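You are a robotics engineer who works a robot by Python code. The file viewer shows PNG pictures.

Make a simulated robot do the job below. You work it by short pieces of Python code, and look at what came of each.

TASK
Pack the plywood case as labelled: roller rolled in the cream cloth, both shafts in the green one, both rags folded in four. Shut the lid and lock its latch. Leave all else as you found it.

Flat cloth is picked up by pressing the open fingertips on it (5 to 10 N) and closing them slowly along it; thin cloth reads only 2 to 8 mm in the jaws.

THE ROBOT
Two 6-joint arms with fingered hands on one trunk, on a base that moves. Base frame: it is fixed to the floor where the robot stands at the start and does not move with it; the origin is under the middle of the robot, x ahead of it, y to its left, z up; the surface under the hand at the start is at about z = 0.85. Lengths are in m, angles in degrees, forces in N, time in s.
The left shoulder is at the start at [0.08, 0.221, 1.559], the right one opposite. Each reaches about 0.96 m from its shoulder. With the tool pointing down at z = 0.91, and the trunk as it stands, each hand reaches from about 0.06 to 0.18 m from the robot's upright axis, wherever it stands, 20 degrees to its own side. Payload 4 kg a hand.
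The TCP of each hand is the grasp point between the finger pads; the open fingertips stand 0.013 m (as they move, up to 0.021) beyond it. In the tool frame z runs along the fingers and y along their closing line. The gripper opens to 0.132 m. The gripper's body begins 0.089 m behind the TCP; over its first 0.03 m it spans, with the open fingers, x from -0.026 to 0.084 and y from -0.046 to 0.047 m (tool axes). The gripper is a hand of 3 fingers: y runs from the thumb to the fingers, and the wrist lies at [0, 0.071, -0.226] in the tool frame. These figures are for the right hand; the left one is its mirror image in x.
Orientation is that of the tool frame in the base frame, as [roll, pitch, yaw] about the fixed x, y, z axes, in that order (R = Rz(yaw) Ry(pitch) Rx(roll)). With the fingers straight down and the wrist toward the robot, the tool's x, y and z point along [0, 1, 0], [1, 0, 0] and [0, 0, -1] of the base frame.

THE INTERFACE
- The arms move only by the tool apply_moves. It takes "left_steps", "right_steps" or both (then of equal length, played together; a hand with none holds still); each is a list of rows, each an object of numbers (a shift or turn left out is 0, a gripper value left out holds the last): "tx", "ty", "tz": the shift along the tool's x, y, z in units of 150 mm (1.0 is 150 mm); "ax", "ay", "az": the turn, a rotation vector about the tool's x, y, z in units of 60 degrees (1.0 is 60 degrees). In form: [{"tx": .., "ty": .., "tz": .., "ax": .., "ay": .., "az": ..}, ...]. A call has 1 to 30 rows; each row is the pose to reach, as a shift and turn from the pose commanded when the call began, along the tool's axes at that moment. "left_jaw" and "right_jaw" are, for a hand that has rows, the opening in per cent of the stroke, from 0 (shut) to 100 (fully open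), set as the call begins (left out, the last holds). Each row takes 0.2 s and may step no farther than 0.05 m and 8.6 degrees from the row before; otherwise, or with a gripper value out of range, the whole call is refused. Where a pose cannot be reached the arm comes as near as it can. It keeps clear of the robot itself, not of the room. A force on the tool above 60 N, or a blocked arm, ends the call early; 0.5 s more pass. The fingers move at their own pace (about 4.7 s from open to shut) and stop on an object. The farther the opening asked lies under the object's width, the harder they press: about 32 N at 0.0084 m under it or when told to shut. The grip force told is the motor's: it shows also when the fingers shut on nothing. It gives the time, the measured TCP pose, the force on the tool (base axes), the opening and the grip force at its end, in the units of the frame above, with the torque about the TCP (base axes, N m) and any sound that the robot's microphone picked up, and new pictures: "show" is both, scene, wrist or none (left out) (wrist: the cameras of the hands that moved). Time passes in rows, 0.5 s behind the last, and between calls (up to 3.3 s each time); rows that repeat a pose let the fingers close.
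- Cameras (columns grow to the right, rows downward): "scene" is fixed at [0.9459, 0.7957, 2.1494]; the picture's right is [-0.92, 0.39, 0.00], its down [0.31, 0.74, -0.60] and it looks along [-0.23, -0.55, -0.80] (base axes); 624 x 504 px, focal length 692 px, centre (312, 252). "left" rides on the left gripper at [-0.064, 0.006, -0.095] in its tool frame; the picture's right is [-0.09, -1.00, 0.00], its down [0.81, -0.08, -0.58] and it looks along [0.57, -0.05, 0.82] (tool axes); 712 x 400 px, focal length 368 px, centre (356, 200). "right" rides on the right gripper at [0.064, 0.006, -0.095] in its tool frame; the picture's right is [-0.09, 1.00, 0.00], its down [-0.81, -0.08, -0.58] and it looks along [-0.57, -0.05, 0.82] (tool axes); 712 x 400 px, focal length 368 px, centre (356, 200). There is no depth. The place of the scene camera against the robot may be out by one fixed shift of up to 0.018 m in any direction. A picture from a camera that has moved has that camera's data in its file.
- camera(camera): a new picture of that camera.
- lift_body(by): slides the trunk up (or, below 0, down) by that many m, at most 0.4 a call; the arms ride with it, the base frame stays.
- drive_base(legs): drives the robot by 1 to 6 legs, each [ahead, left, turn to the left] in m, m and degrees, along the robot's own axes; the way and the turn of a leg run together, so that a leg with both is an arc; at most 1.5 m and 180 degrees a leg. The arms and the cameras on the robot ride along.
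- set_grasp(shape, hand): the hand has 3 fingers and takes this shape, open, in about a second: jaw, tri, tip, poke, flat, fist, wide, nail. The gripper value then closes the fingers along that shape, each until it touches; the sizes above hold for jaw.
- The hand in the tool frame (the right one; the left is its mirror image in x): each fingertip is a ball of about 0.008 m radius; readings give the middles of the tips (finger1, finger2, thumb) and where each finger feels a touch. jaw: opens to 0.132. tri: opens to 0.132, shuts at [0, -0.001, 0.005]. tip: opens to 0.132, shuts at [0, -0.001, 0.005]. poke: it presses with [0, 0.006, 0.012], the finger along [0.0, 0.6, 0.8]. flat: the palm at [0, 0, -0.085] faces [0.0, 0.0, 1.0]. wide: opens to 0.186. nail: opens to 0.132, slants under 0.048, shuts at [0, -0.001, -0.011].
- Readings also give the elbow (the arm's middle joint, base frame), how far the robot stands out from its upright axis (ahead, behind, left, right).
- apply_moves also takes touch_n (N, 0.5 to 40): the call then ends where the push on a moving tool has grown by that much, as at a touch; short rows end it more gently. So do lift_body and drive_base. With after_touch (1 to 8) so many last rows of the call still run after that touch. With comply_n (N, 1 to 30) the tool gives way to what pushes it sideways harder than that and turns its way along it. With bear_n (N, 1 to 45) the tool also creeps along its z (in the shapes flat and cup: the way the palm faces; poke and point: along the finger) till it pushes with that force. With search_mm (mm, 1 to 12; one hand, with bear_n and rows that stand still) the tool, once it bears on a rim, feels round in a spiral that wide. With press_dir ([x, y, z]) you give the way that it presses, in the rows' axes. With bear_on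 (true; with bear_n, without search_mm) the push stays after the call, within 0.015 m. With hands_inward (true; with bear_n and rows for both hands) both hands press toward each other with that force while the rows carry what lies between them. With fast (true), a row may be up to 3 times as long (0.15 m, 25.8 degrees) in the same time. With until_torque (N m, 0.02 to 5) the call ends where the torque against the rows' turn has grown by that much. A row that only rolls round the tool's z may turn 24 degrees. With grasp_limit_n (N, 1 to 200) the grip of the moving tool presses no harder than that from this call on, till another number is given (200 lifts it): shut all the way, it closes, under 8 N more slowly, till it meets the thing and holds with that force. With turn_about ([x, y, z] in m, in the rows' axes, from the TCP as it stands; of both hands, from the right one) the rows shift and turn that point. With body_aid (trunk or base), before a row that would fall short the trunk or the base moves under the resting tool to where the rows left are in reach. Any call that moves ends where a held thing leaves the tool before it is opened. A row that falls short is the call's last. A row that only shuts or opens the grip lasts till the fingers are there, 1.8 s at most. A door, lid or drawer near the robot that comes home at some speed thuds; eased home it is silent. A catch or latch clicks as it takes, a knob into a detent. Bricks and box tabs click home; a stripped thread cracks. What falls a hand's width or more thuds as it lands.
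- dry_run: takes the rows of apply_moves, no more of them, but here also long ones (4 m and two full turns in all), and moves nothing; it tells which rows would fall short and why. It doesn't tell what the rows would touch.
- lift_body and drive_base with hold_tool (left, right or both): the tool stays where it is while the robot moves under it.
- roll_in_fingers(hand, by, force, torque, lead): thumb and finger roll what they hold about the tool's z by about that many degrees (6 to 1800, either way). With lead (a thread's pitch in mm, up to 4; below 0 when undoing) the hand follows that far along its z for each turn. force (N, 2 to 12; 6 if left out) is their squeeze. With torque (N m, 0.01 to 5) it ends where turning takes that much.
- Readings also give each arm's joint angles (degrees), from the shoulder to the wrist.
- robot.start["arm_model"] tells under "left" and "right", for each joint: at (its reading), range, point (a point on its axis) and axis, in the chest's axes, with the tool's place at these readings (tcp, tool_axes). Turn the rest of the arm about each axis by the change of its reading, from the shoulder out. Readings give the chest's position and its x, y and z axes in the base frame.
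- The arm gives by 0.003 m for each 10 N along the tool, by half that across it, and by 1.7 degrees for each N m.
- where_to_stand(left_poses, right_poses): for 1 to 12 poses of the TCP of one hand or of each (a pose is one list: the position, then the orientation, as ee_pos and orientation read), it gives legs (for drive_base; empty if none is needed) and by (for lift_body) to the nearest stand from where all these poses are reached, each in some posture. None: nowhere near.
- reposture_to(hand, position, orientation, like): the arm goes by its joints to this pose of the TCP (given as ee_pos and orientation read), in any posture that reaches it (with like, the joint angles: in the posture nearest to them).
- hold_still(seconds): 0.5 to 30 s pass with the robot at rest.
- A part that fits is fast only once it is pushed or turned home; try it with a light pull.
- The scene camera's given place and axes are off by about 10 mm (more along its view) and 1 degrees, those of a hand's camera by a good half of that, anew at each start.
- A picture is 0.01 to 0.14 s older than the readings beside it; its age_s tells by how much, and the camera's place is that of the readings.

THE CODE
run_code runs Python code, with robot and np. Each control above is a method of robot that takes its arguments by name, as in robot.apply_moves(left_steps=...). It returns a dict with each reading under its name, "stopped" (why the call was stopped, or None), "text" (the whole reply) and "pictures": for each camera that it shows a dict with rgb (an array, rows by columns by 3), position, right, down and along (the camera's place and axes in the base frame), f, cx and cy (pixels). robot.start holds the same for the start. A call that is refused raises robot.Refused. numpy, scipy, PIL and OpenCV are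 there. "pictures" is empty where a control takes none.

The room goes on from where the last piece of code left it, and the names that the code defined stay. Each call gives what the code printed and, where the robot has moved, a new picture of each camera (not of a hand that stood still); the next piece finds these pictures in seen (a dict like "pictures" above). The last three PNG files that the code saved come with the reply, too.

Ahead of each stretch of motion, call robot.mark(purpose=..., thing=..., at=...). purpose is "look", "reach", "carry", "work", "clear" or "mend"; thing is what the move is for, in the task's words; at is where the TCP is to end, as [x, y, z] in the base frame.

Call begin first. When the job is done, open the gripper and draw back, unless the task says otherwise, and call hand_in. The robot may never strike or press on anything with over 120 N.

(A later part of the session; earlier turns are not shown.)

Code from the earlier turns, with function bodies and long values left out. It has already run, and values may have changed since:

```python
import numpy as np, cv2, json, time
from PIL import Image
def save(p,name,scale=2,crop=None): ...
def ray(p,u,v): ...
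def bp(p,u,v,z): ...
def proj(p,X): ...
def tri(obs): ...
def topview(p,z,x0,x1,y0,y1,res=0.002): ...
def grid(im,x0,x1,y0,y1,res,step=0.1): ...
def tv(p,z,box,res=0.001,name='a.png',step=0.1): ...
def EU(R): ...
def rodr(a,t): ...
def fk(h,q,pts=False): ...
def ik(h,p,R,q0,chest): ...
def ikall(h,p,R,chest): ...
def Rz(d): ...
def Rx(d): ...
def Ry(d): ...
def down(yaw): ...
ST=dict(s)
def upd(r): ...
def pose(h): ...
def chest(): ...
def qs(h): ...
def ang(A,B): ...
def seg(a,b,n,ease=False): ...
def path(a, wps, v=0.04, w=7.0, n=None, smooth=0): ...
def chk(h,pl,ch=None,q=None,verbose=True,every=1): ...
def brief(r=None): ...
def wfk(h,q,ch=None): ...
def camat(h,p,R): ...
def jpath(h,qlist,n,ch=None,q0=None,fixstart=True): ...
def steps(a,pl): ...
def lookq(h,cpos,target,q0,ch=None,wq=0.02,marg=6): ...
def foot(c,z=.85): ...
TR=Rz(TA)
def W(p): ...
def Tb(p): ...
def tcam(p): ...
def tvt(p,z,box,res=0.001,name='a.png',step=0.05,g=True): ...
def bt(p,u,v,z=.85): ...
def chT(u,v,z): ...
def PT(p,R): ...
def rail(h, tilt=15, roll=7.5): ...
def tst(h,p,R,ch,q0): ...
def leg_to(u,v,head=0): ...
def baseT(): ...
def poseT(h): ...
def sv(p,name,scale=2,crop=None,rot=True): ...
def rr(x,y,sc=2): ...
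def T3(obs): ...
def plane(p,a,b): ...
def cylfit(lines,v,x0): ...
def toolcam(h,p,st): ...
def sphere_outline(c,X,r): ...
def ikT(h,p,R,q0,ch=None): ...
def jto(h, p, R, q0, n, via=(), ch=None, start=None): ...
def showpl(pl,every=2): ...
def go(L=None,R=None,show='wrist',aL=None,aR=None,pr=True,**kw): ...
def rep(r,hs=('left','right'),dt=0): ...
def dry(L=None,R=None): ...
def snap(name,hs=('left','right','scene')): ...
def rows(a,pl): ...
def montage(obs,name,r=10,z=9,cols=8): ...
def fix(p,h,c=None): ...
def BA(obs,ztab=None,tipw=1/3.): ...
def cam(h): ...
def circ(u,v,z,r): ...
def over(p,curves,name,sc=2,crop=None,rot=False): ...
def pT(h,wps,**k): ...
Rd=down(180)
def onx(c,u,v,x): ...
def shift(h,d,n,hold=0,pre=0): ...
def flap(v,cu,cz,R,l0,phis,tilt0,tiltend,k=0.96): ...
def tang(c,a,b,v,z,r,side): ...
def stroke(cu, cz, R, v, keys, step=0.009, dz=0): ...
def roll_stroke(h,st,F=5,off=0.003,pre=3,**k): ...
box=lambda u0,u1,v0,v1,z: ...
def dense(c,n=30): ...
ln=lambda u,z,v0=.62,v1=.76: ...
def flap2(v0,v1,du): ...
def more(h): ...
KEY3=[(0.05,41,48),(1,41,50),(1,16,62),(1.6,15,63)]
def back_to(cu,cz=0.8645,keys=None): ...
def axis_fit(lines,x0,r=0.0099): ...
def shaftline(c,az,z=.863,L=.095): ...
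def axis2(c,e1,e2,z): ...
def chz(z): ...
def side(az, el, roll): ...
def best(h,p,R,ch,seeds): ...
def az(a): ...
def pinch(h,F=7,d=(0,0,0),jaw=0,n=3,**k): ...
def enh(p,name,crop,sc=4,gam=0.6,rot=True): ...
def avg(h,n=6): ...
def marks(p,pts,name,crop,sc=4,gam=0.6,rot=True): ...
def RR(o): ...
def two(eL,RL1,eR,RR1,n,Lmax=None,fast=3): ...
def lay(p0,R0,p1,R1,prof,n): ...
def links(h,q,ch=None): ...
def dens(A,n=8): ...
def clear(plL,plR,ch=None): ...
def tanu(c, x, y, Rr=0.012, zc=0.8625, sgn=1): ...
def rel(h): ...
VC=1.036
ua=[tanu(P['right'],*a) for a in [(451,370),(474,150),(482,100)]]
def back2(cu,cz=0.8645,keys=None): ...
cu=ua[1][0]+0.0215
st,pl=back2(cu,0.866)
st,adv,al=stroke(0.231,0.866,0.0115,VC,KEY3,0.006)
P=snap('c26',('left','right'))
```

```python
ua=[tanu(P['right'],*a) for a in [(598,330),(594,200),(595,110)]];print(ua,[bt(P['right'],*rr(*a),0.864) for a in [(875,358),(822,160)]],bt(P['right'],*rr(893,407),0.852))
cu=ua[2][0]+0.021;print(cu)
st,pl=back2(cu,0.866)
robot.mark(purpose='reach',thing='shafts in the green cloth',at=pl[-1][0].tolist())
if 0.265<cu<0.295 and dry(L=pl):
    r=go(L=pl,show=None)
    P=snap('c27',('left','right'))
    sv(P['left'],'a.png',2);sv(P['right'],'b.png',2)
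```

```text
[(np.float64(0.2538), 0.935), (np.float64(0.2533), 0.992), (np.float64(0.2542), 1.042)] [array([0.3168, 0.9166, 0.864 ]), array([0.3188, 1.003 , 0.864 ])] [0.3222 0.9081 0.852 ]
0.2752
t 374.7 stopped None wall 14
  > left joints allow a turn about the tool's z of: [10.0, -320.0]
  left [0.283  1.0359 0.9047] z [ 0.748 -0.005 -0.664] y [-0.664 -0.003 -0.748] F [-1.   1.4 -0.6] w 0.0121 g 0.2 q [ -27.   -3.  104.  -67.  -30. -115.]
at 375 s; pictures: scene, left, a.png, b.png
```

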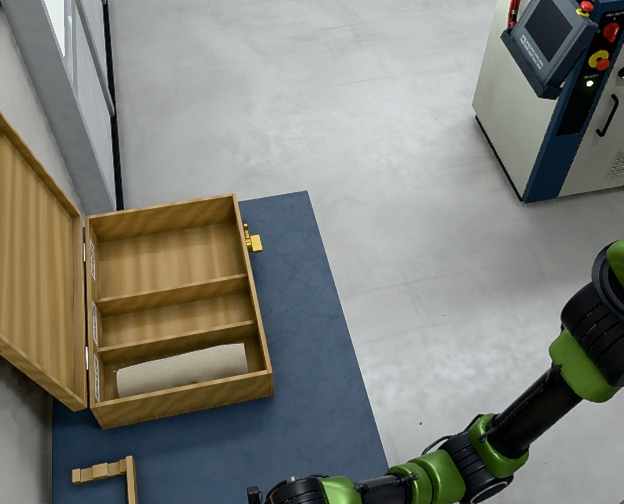

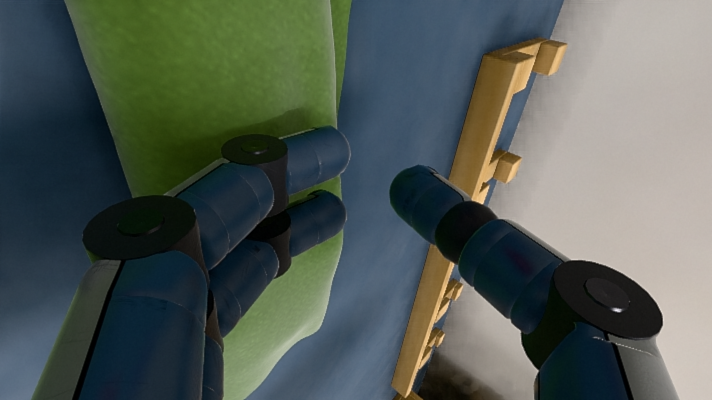

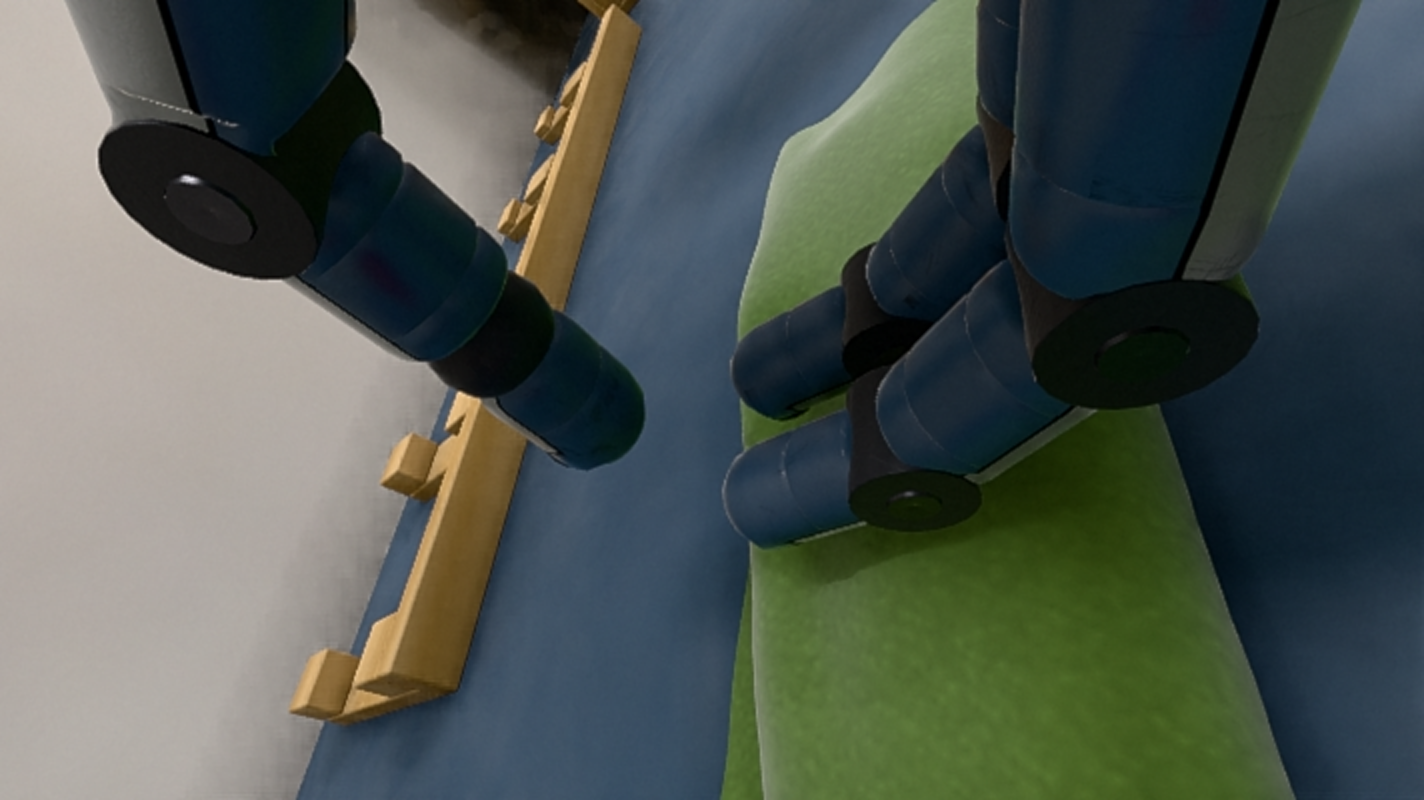

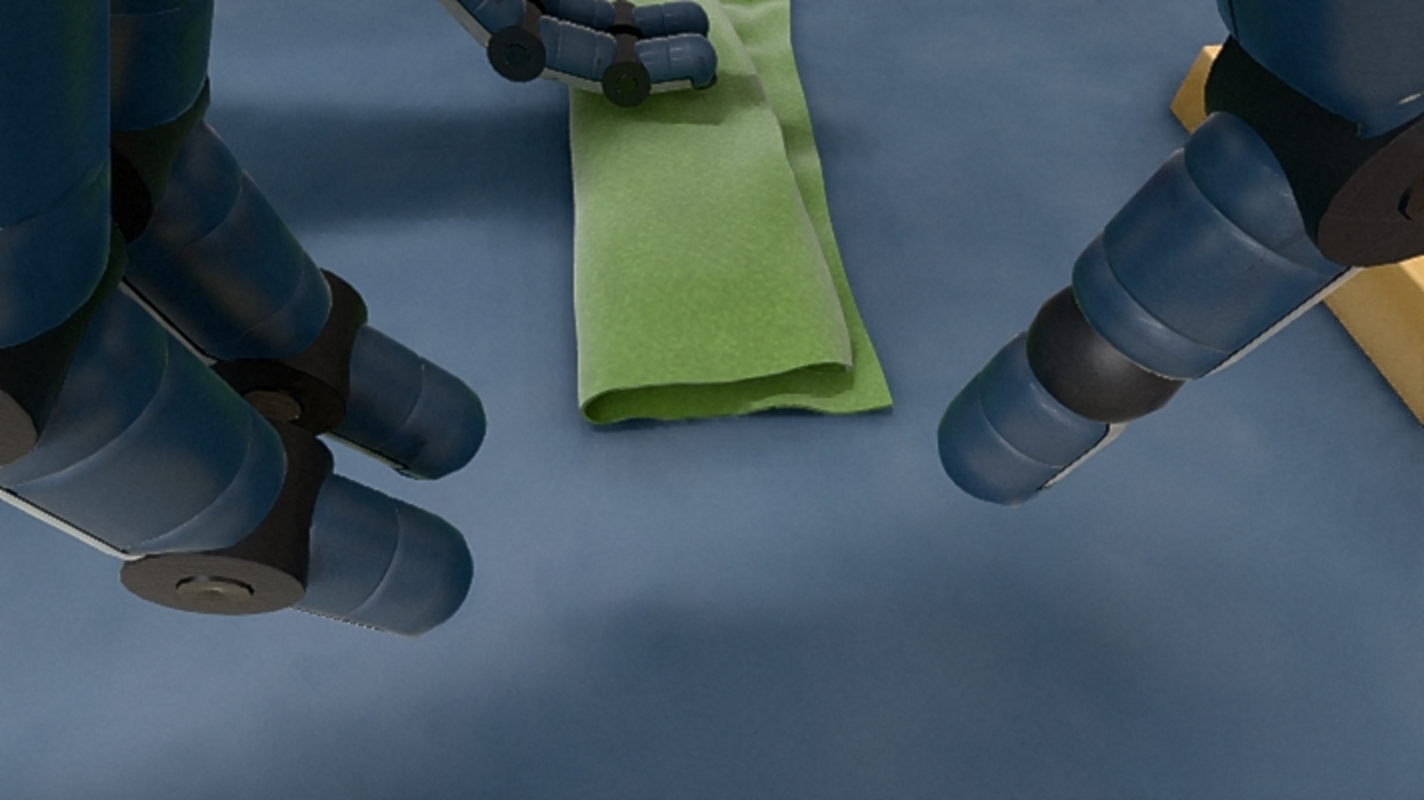

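```python
st,adv,al=stroke(0.273,0.8665,0.0115,VC,KEY3,0.006)
robot.mark(purpose='work',thing='shafts in the green cloth',at=st[-1][0].tolist())
r=roll_stroke('left',st,F=11,off=0.003,pre=3,show=None)
P=snap('c28',('left','right'))
sv(P['left'],'a.png',2); sv(P['right'],'b.png',2)
```

```text
t 379.5 stopped None wall 85
  > left joints allow a turn about the tool's z of: [20.0, -310.0]
  left [0.3717 1.0363 0.9018] z [ 0.887  0.005 -0.462] y [-0.462 -0.002 -0.887] F [-0.3  1.7  4.7] w 0.0124 g 0.0 q [ -23.    7.   83. -119.  -27.  -64.]
nominal end [0.3727 1.036  0.9027]
at 380 s; pictures: scene, left, a.png, b.png
```

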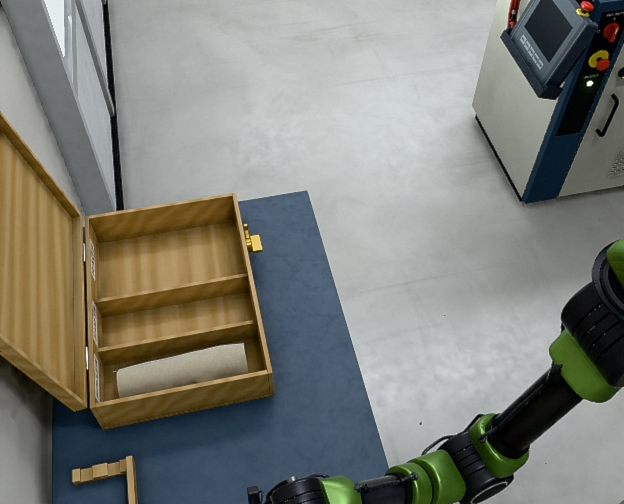

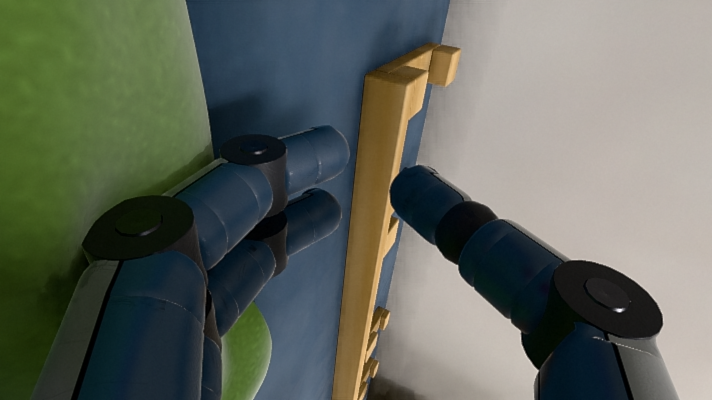

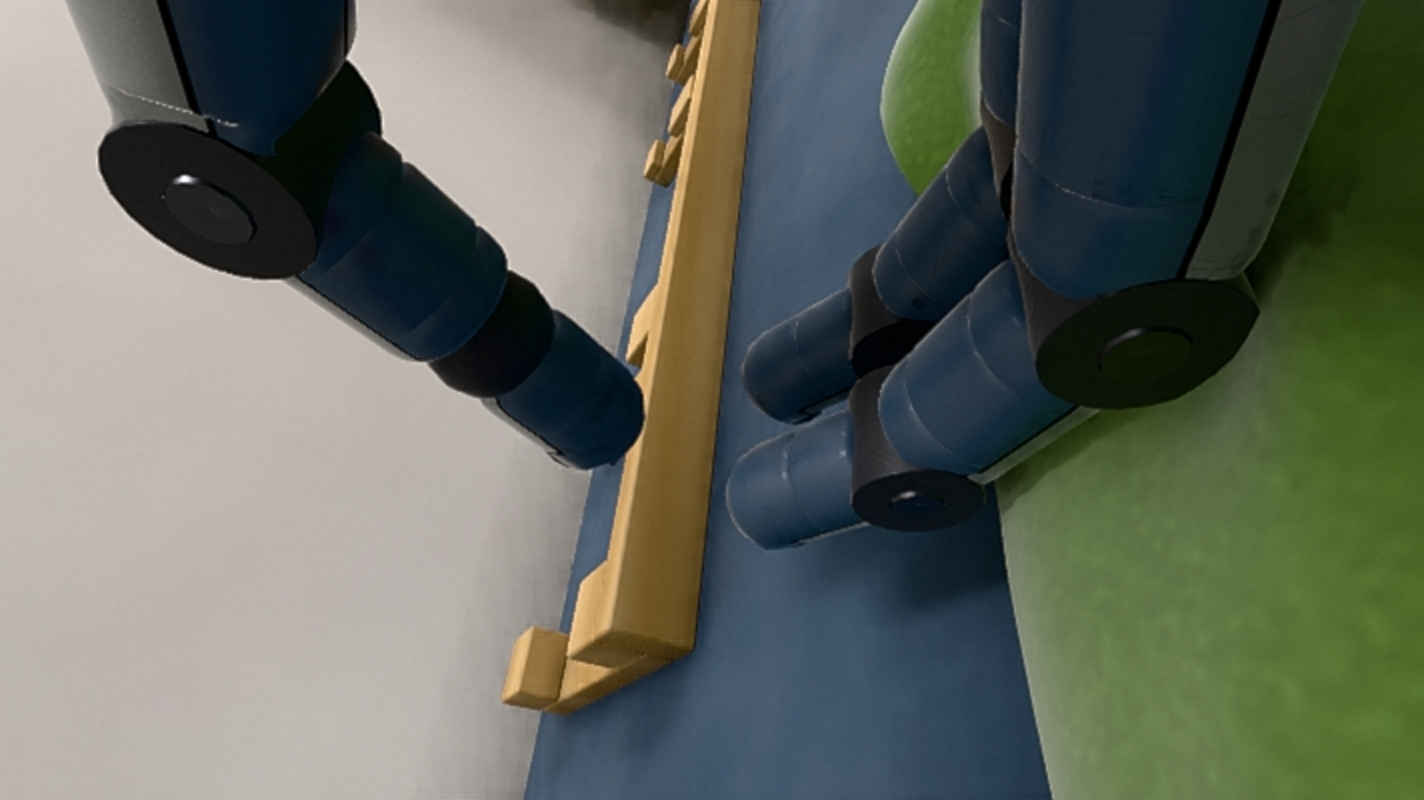

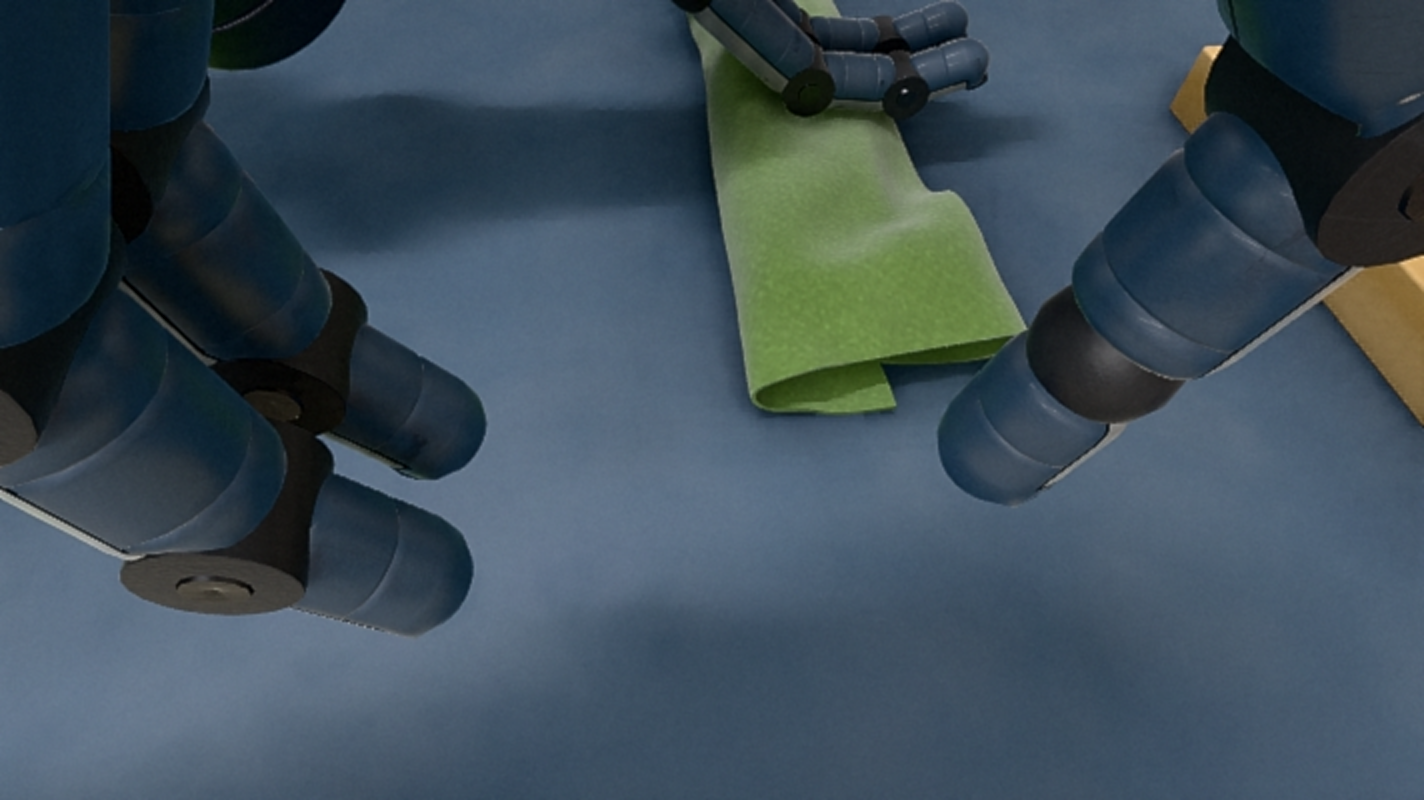

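```python
p,R=poseT('left')
plL=pT('left',[(p+[0,0,0.006],R)],n=1);plL+=path(plL[-1],[PT(p+[-0.005,0.005,0.03],R)],n=2)
qL,e=ikT('left',[0.27,1.24,0.99],down(203),np.array([0,20,0,100,-15,-95,-160.]));print(np.round(qL),e)
plL+=path(plL[-1],[PT(p+[-0.04,0.08,0.07],Rz(8)@Ry(-35)@Rd),PT([0.27,1.24,0.99],down(203))],n=13,smooth=1)
plR=[pose('right')]*6+pT('right',[(np.array([0.30,0.95,0.94]),Rd),(np.array([0.309,1.03,0.925]),Rd)],n=10,smooth=1)
chk('left',plL);chk('right',plR);print(clear(plL,plR),steps(pose('left'),plL))
robot.mark(purpose='reach',thing='shafts in the green cloth',at=W([0.309,1.036,0.864]).tolist())
if dry(L=plL,R=plR):
    r=go(L=plL,R=plR,left_jaw=45,right_jaw=62,show=None)
    P=snap('c29',('left','right'))
    sv(P['left'],'a.png',2);sv(P['right'],'b.png',2)
    a=tvt(P['left'],0.868,(0.22,0.42,0.85,1.25),0.0005,None);b=tvt(P['right'],0.868,(0.22,0.42,0.85,1.25),0.0005,None);Image.fromarray(np.vstack([a,b])).save('c.png')
```

```text
[   1.   23.    0.  109.  -14.  -93. -164.] 4.1483030084196917e-13
left n 16 bad [] qend [   1.   23.  109.  -14.  -93. -164.] min [ -23.    6.   83. -118.  -93. -164.] max [  1.  23. 112. -14. -24. -65.]
right n 16 bad [] qend [ -29.   33.   80.  -18.  -77. -153.] min [ -29.   19.   80.  -18.  -84. -171.] max [ -11.   33.  104.   -7.  -77. -153.]
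[0.19 0.19 0.19 0.2  0.21 0.23 0.22 0.21 0.21 0.2  0.2  0.19 0.19 0.19 0.19 0.19] (np.float64(0.0188), np.float64(5.12))
t 383.6 stopped None wall 28
  > left joints allow a turn about the tool's z of: [10.0, -60.0]
  > right joints allow a turn about the tool's z of: [90.0, -10.0]
  left [0.2691 1.2404 0.9878] z [ 0.006  0.004 -1.   ] y [-0.92  -0.391 -0.007] F [-0.5 -0.2  0.2] w 0.0595 g 0.0 q [   1.   22.  110.  -14.  -94. -164.]
  right [0.3091 1.0304 0.9248] z [-0.002 -0.003 -1.   ] y [-1.     0.003  0.002] F [ 0.1 -0.4  0.8] w 0.0815 g 0.0 q [ -29.   32.   81.  -18.  -78. -153.]
at 384 s; pictures: scene, right, left, a.png, b.png, c.png
```

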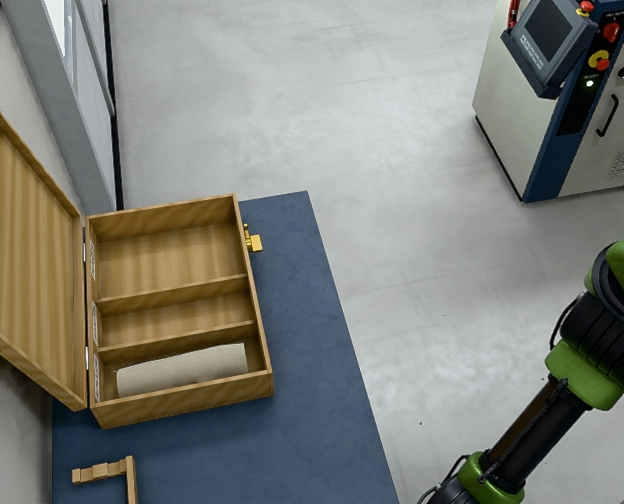

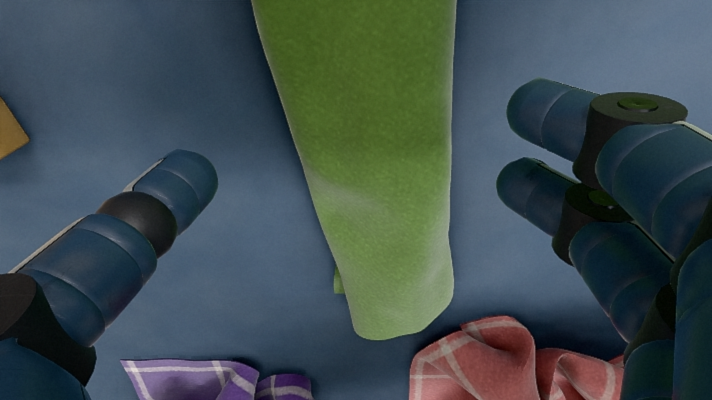

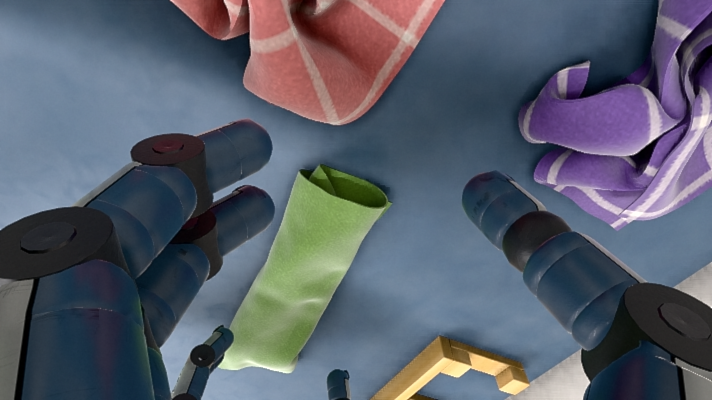

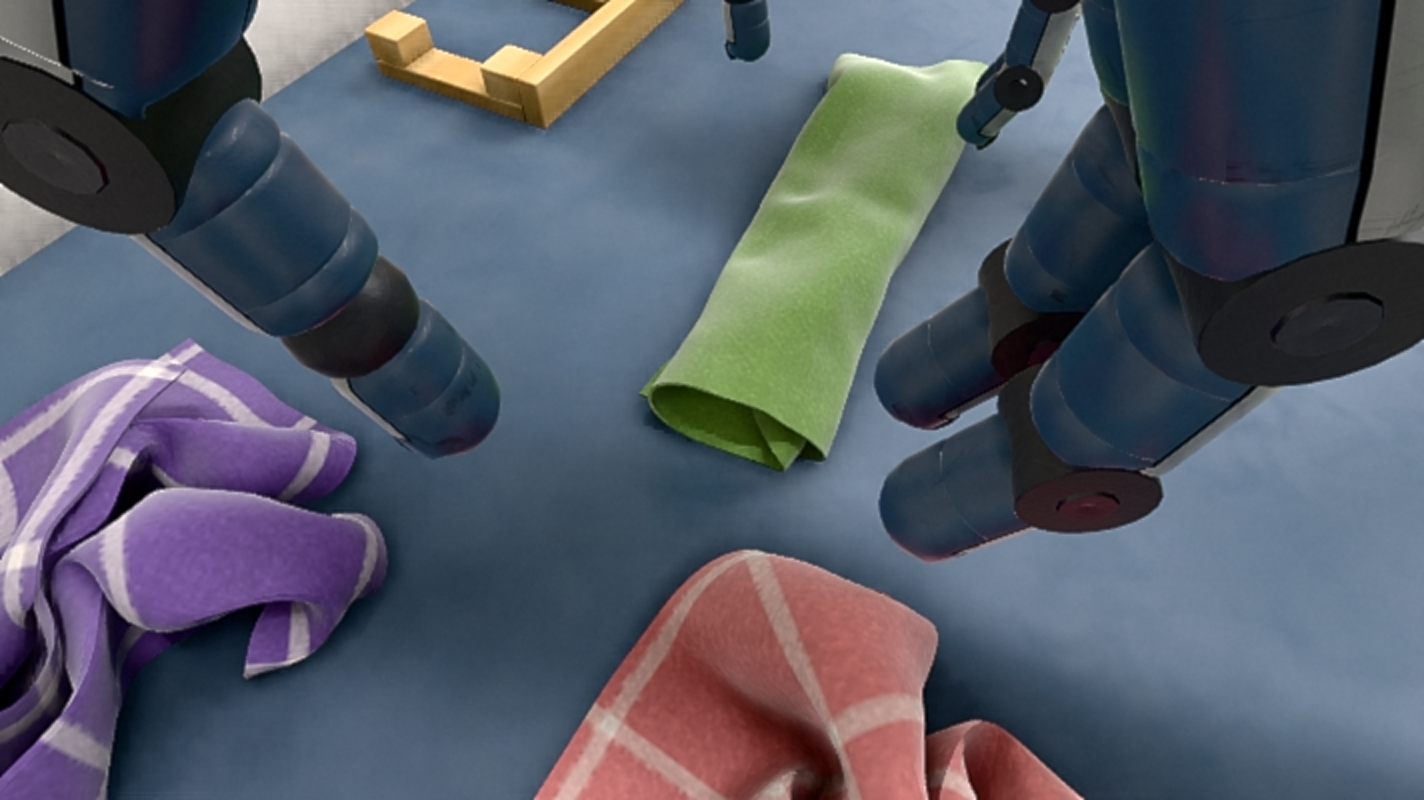

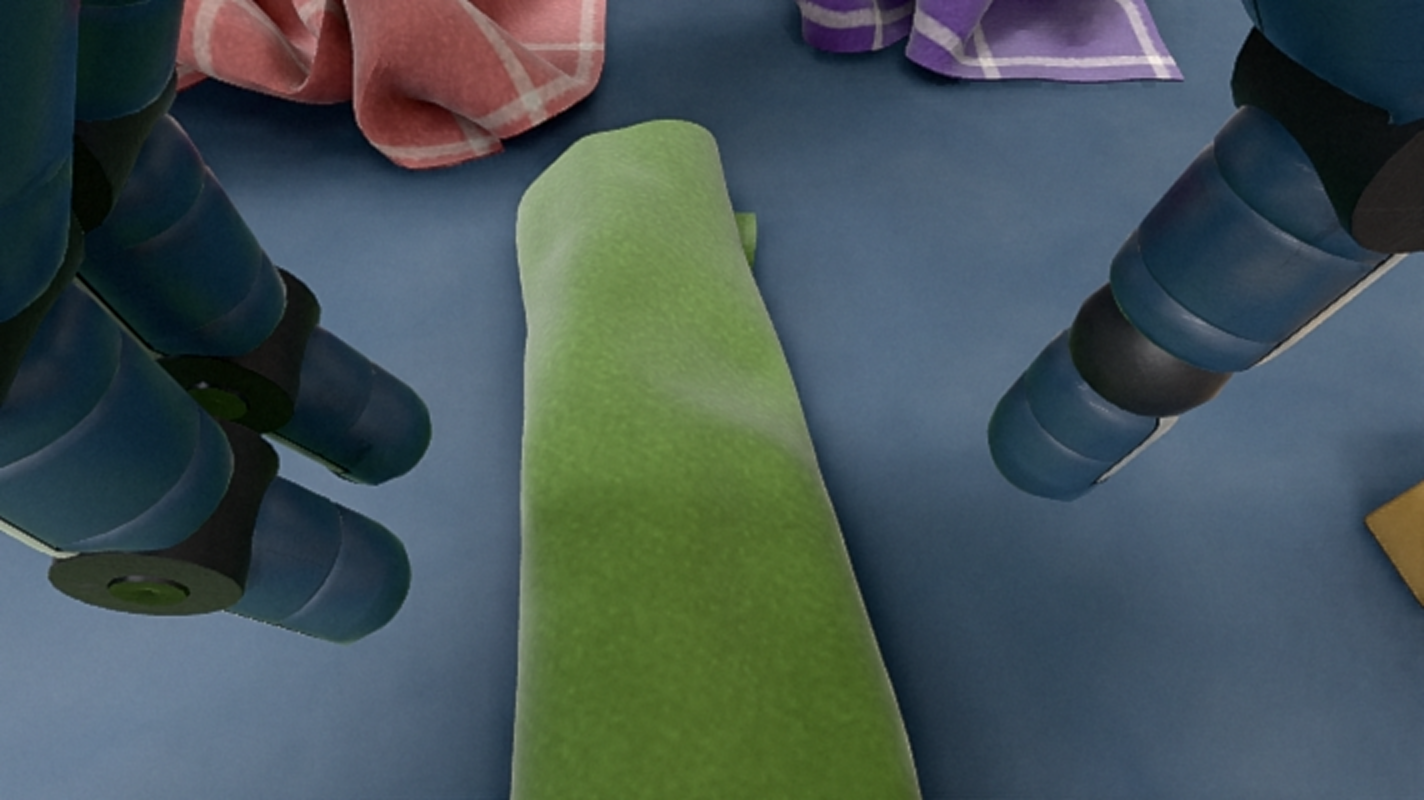

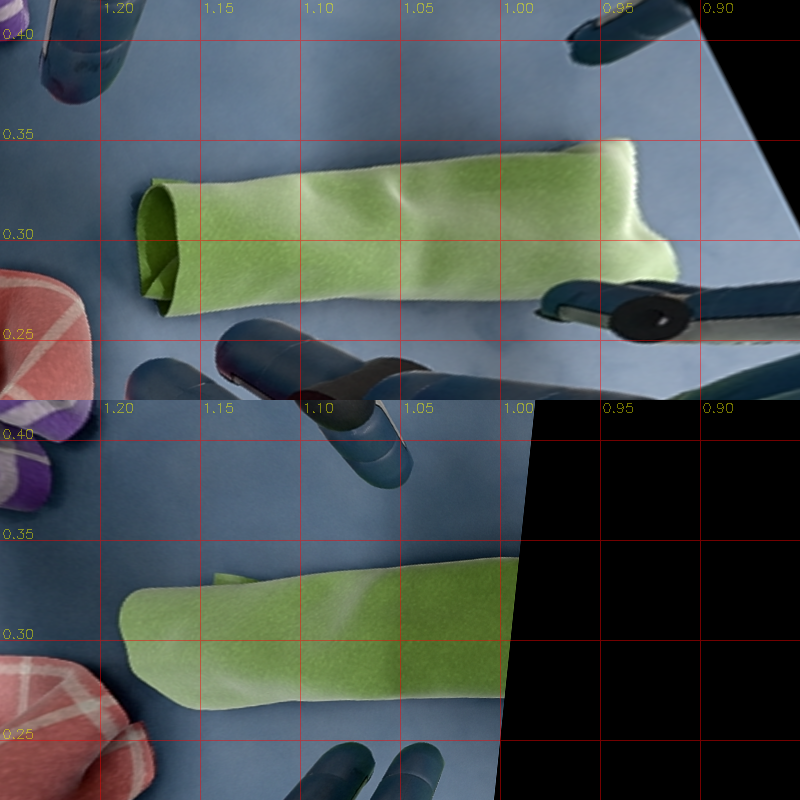

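```python
g=np.array([0.3035,1.036,0.8665])
pl=pT('right',[(g+[0,0,0.025],Rd),(g,Rd)],n=6,smooth=1)
if dry(R=pl):
    r=go(R=pl,show=None)
    r=go(R=[pose('right')]*3,bear_n=3,show=None);print(ST['right_fingertips'],ST['right_moment'])
    P=snap('c30',('left','right'))
    sv(P['left'],'a.png',2);sv(P['right'],'b.png',2)
```

```text
t 385.9 stopped None wall 9
  > right joints allow a turn about the tool's z of: [110.0, -10.0]
  right [0.3034 1.0365 0.8665] z [-0.002  0.005 -1.   ] y [-1.    -0.007  0.002] F [0.1 0.4 0.4] w 0.0815 g 0.0 q [ -30.   30.   76.  -19.  -70. -150.]
t 386.8 stopped None wall 6
  > left_mean force: [-0.04, -0.56, -0.11]
  > right_mean force: [-0.05, -0.08, 0.53]
  > right_touch: [[0.0141, 0.0511, 0.0144], -, -]
  > right joints allow a turn about the tool's z of: [100.0, -10.0]
  right [0.3034 1.0364 0.8641] z [-0.002  0.005 -1.   ] y [-1.    -0.007  0.002] F [ 0.1 -0.4  1.8] w 0.0815 g 0.0 q [ -30.   30.   75.  -19.  -69. -150.]
[[0.0112, 0.0484, 0.005], [-0.0122, 0.0489, 0.0038], [-0.0002, -0.0505, 0.0043]] [0.05, 0.04, 0.02]
at 387 s; pictures: scene, right, a.png, b.png
```

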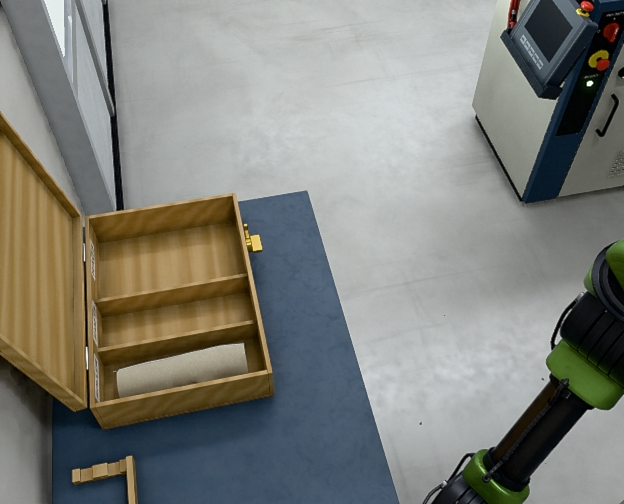

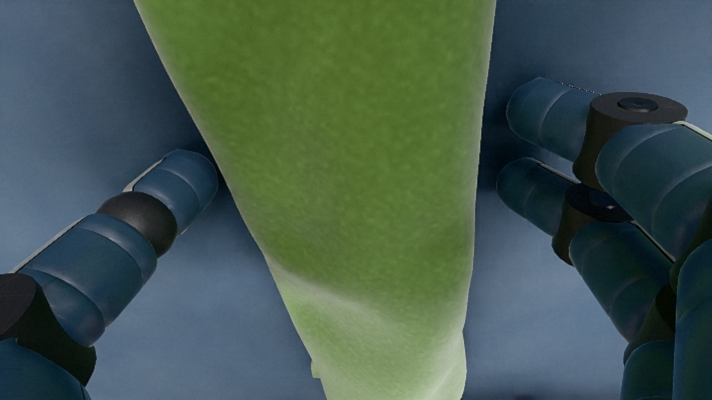

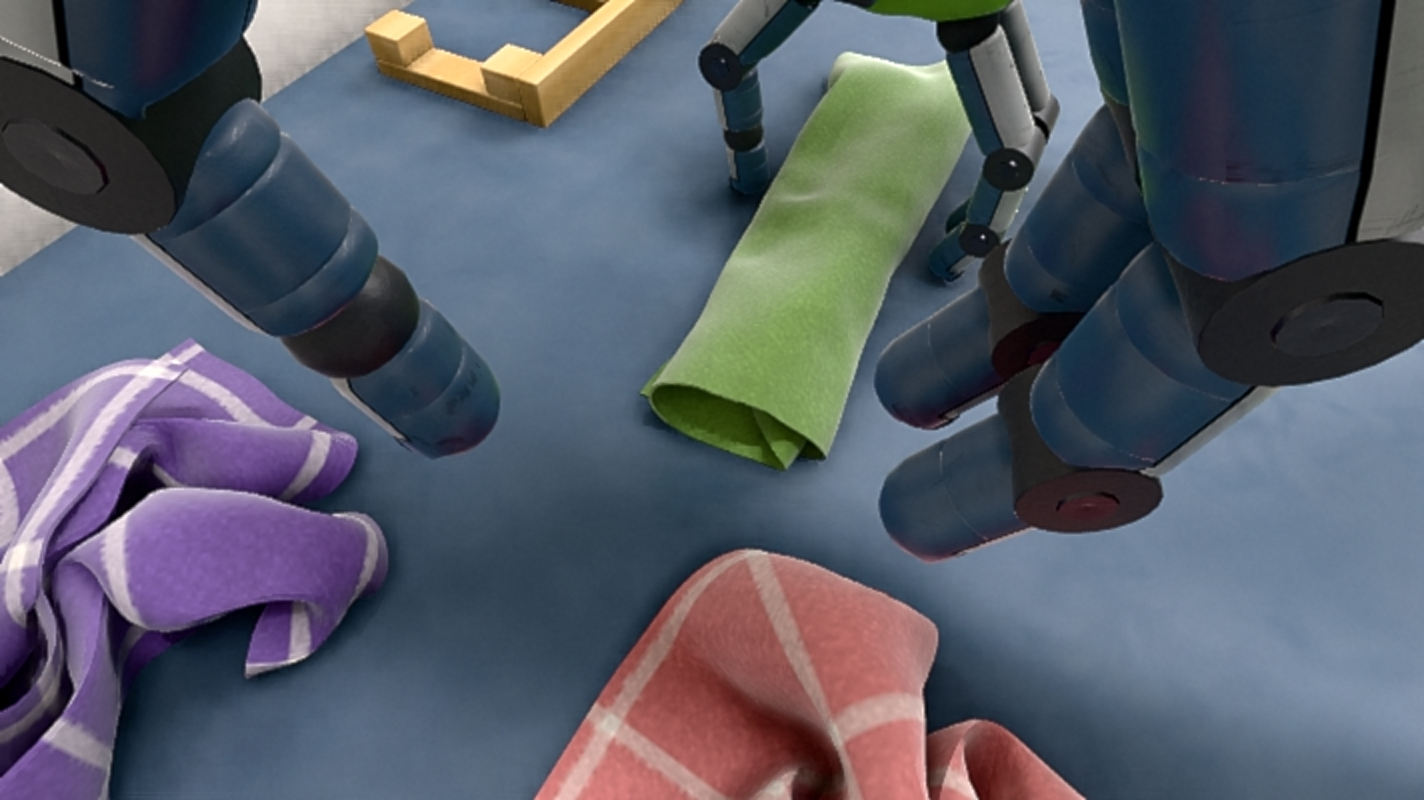

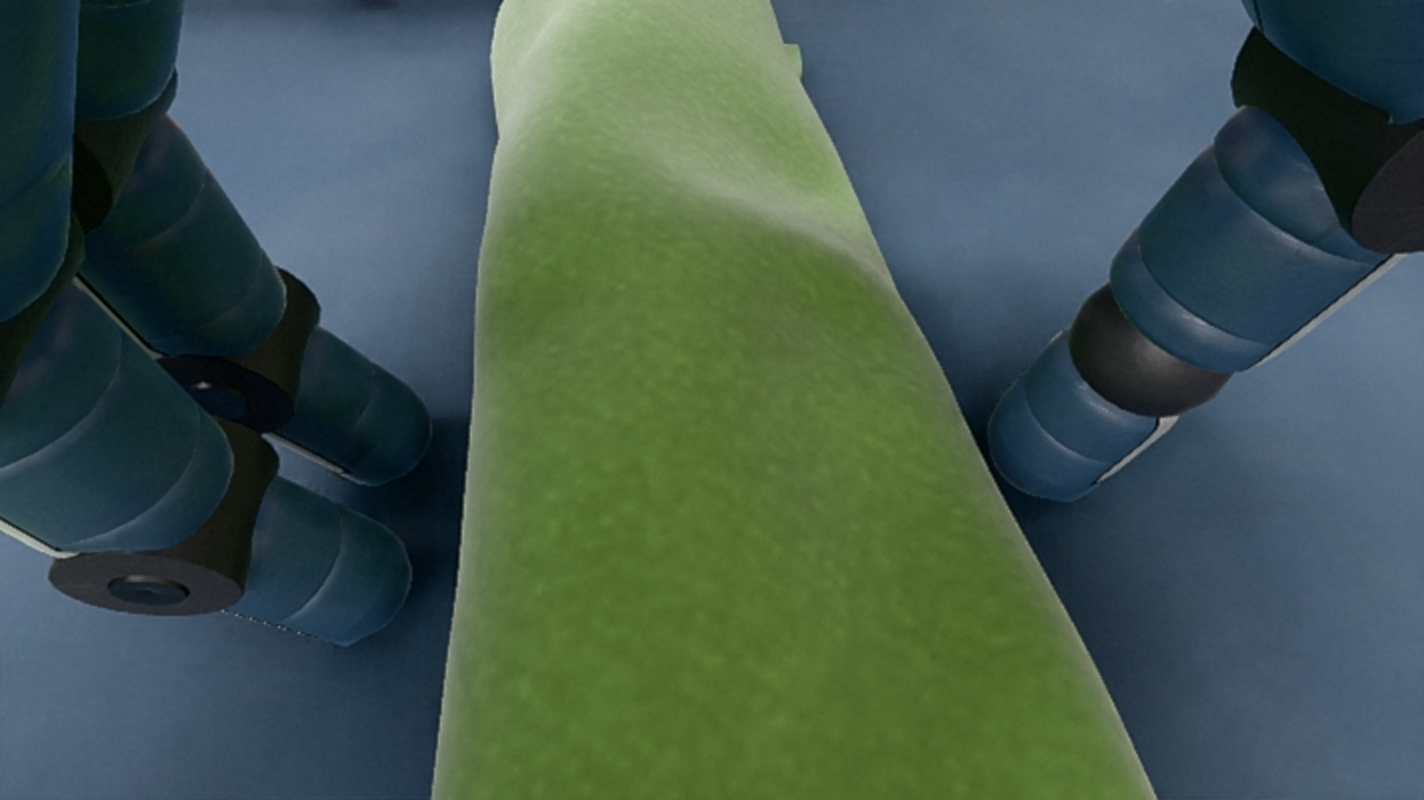

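```python
robot.mark(purpose='reach',thing='shafts in the green cloth',at=W([0.3035,1.036,0.864]).tolist())
r=go(R=[pose('right')]*6,right_jaw=0,bear_n=4,show=None);print(ST['right_fingertips'],ST['right_moment'])
P=snap('c31',('left','right'))
sv(P['left'],'a.png',2);sv(P['right'],'b.png',2)
```

```text
t 392.4 stopped None wall 96
  > left_mean force: [-0.27, -0.24, -0.28]
  > right_mean force: [-1.78, -0.03, 1.31]
  > right_touch: [-, [-0.0087, 0.0043, 0.01], [0.0007, -0.0173, 0.0012]]
  > right joints allow a turn about the tool's z of: [100.0, -10.0]
  right [0.3036 1.0357 0.8599] z [-0.     0.005 -1.   ] y [-1.    -0.005 -0.   ] F [-1.5 -0.9  0.2] w 0.0211 g 31.7 q [ -30.   29.   75.  -19.  -69. -150.]
[[0.012, 0.0041, 0.0003], [-0.0122, 0.0074, 0.0009], [-0.0006, -0.017, -0.0001]] [0.02, -0.01, -0.01]
at 392 s; pictures: scene, right, a.png, b.png
```

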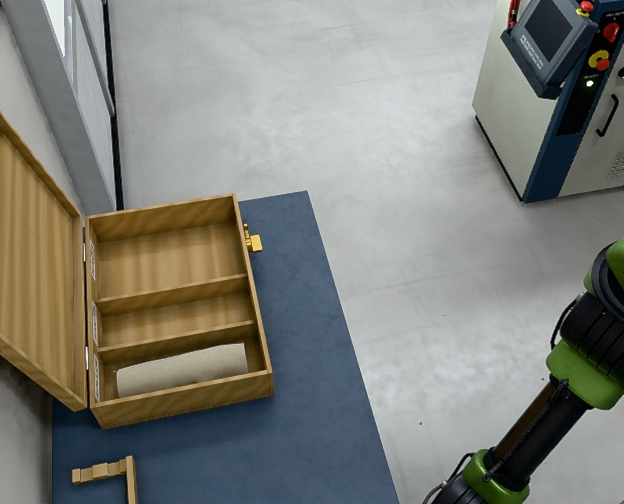

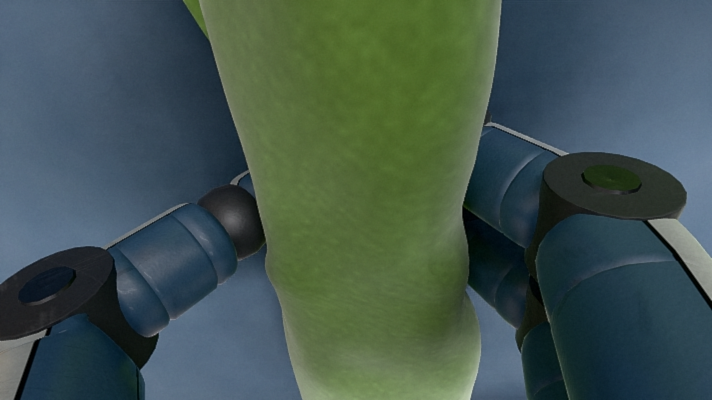

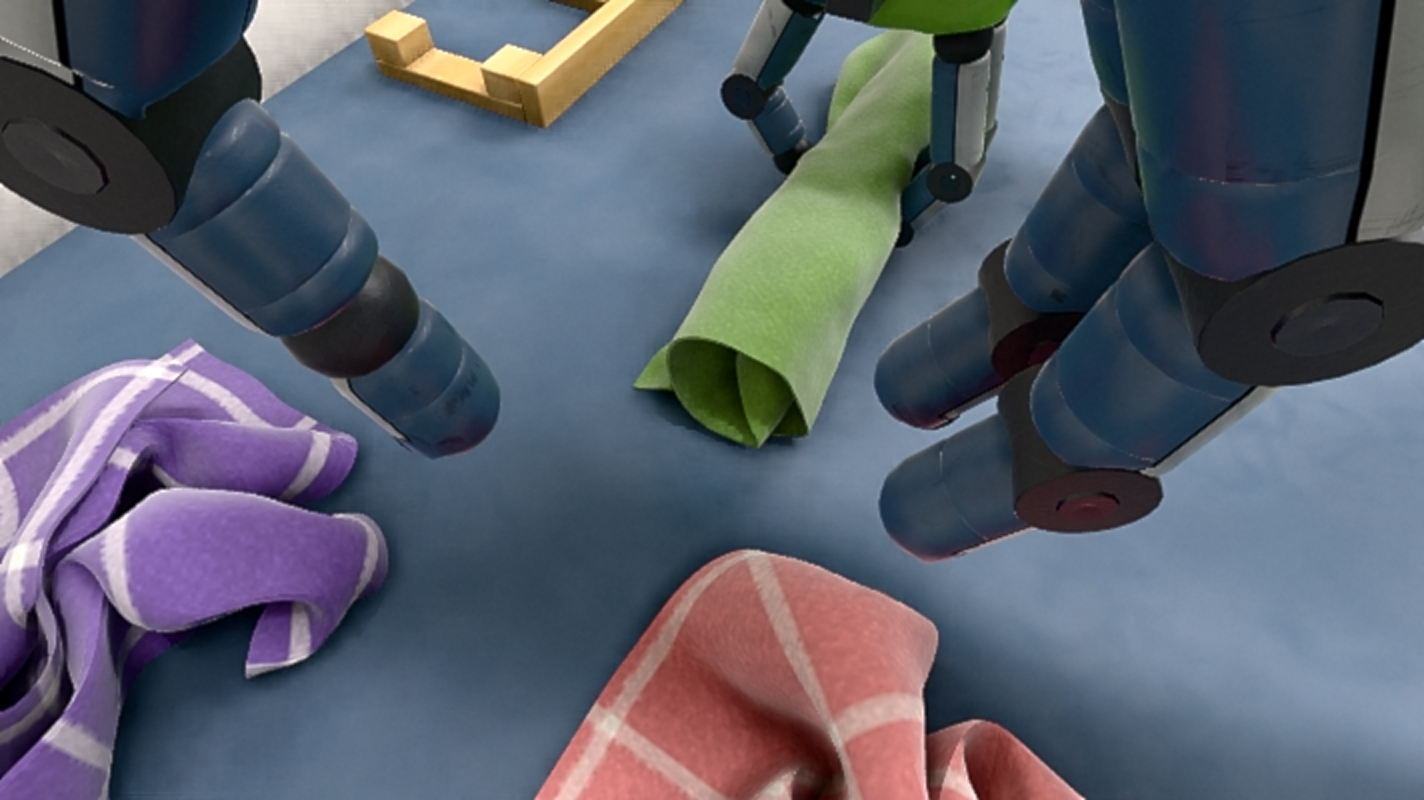

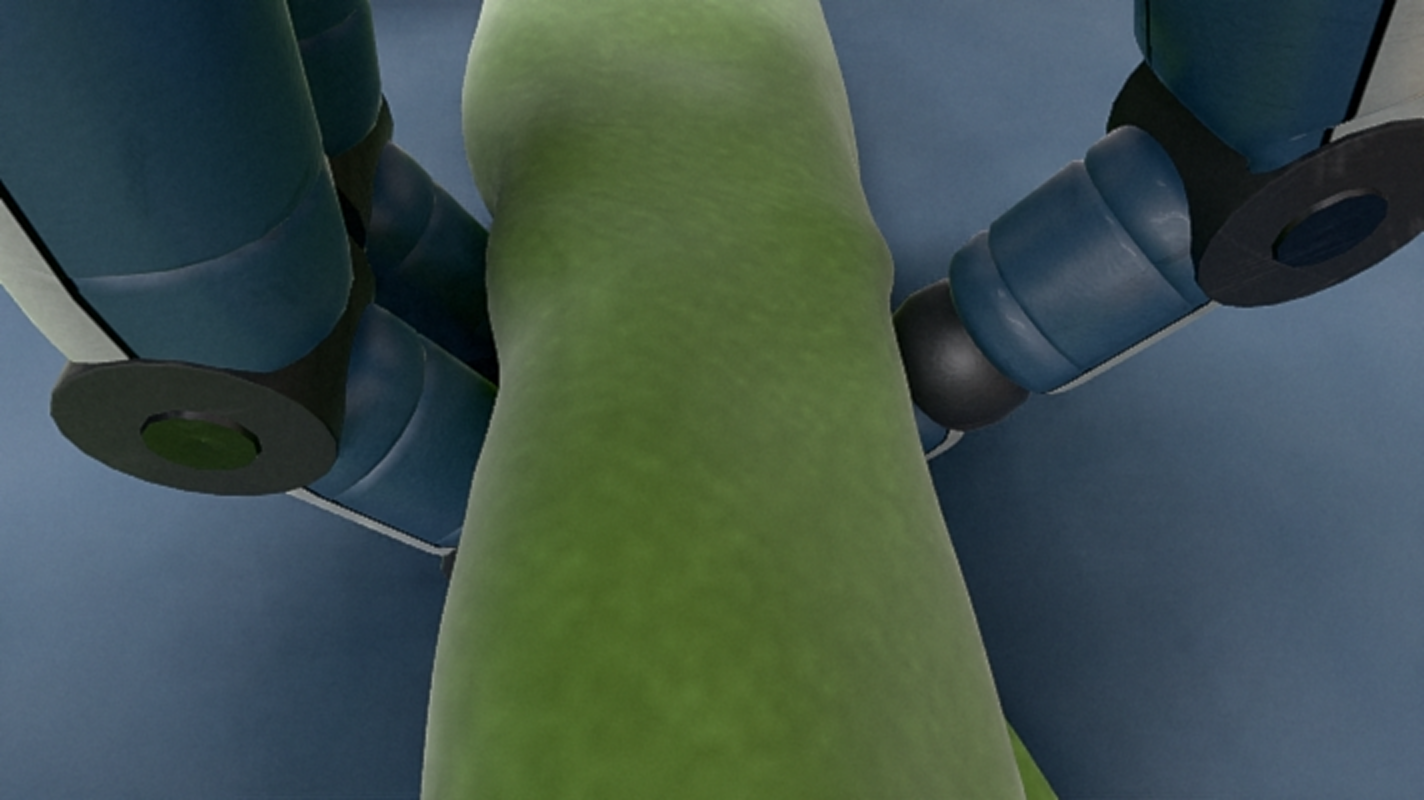

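```python
robot.mark(purpose='carry',thing='shafts in the green cloth',at=W([0.355,0.325,0.872]).tolist())
r=go(R=shift('right',[0,0,0.022],5,hold=3),show=None);print(ST['right_fingertips'],np.array(ST['right_moment'])@TR)
P=snap('c32',('left','right'))
sv(P['left'],'a.png',2);sv(P['right'],'b.png',2)
```

```text
t 394.1 stopped None wall 22
  > left_mean force: [-0.29, -0.22, -0.32]
  > right_mean force: [0.01, -0.48, -9.25]
  > right_touch: [-, -, [-0.0005, -0.0184, -0.0116]]
  > right joints allow a turn about the tool's z of: [110.0, -10.0]
  right [0.3037 1.0362 0.882 ] z [-0.004  0.005 -1.   ] y [-1.    -0.005  0.003] F [ 0.1 -0.6 -9.4] w 0.0189 g 31.8 q [ -30.   30.   78.  -19.  -72. -151.]
[[0.0119, 0.0029, 0.001], [-0.0121, 0.0058, 0.0015], [0.0001, -0.0176, 0.0009]] [0.0734 0.0437 0.01  ]
at 394 s; pictures: scene, right, a.png, b.png
```

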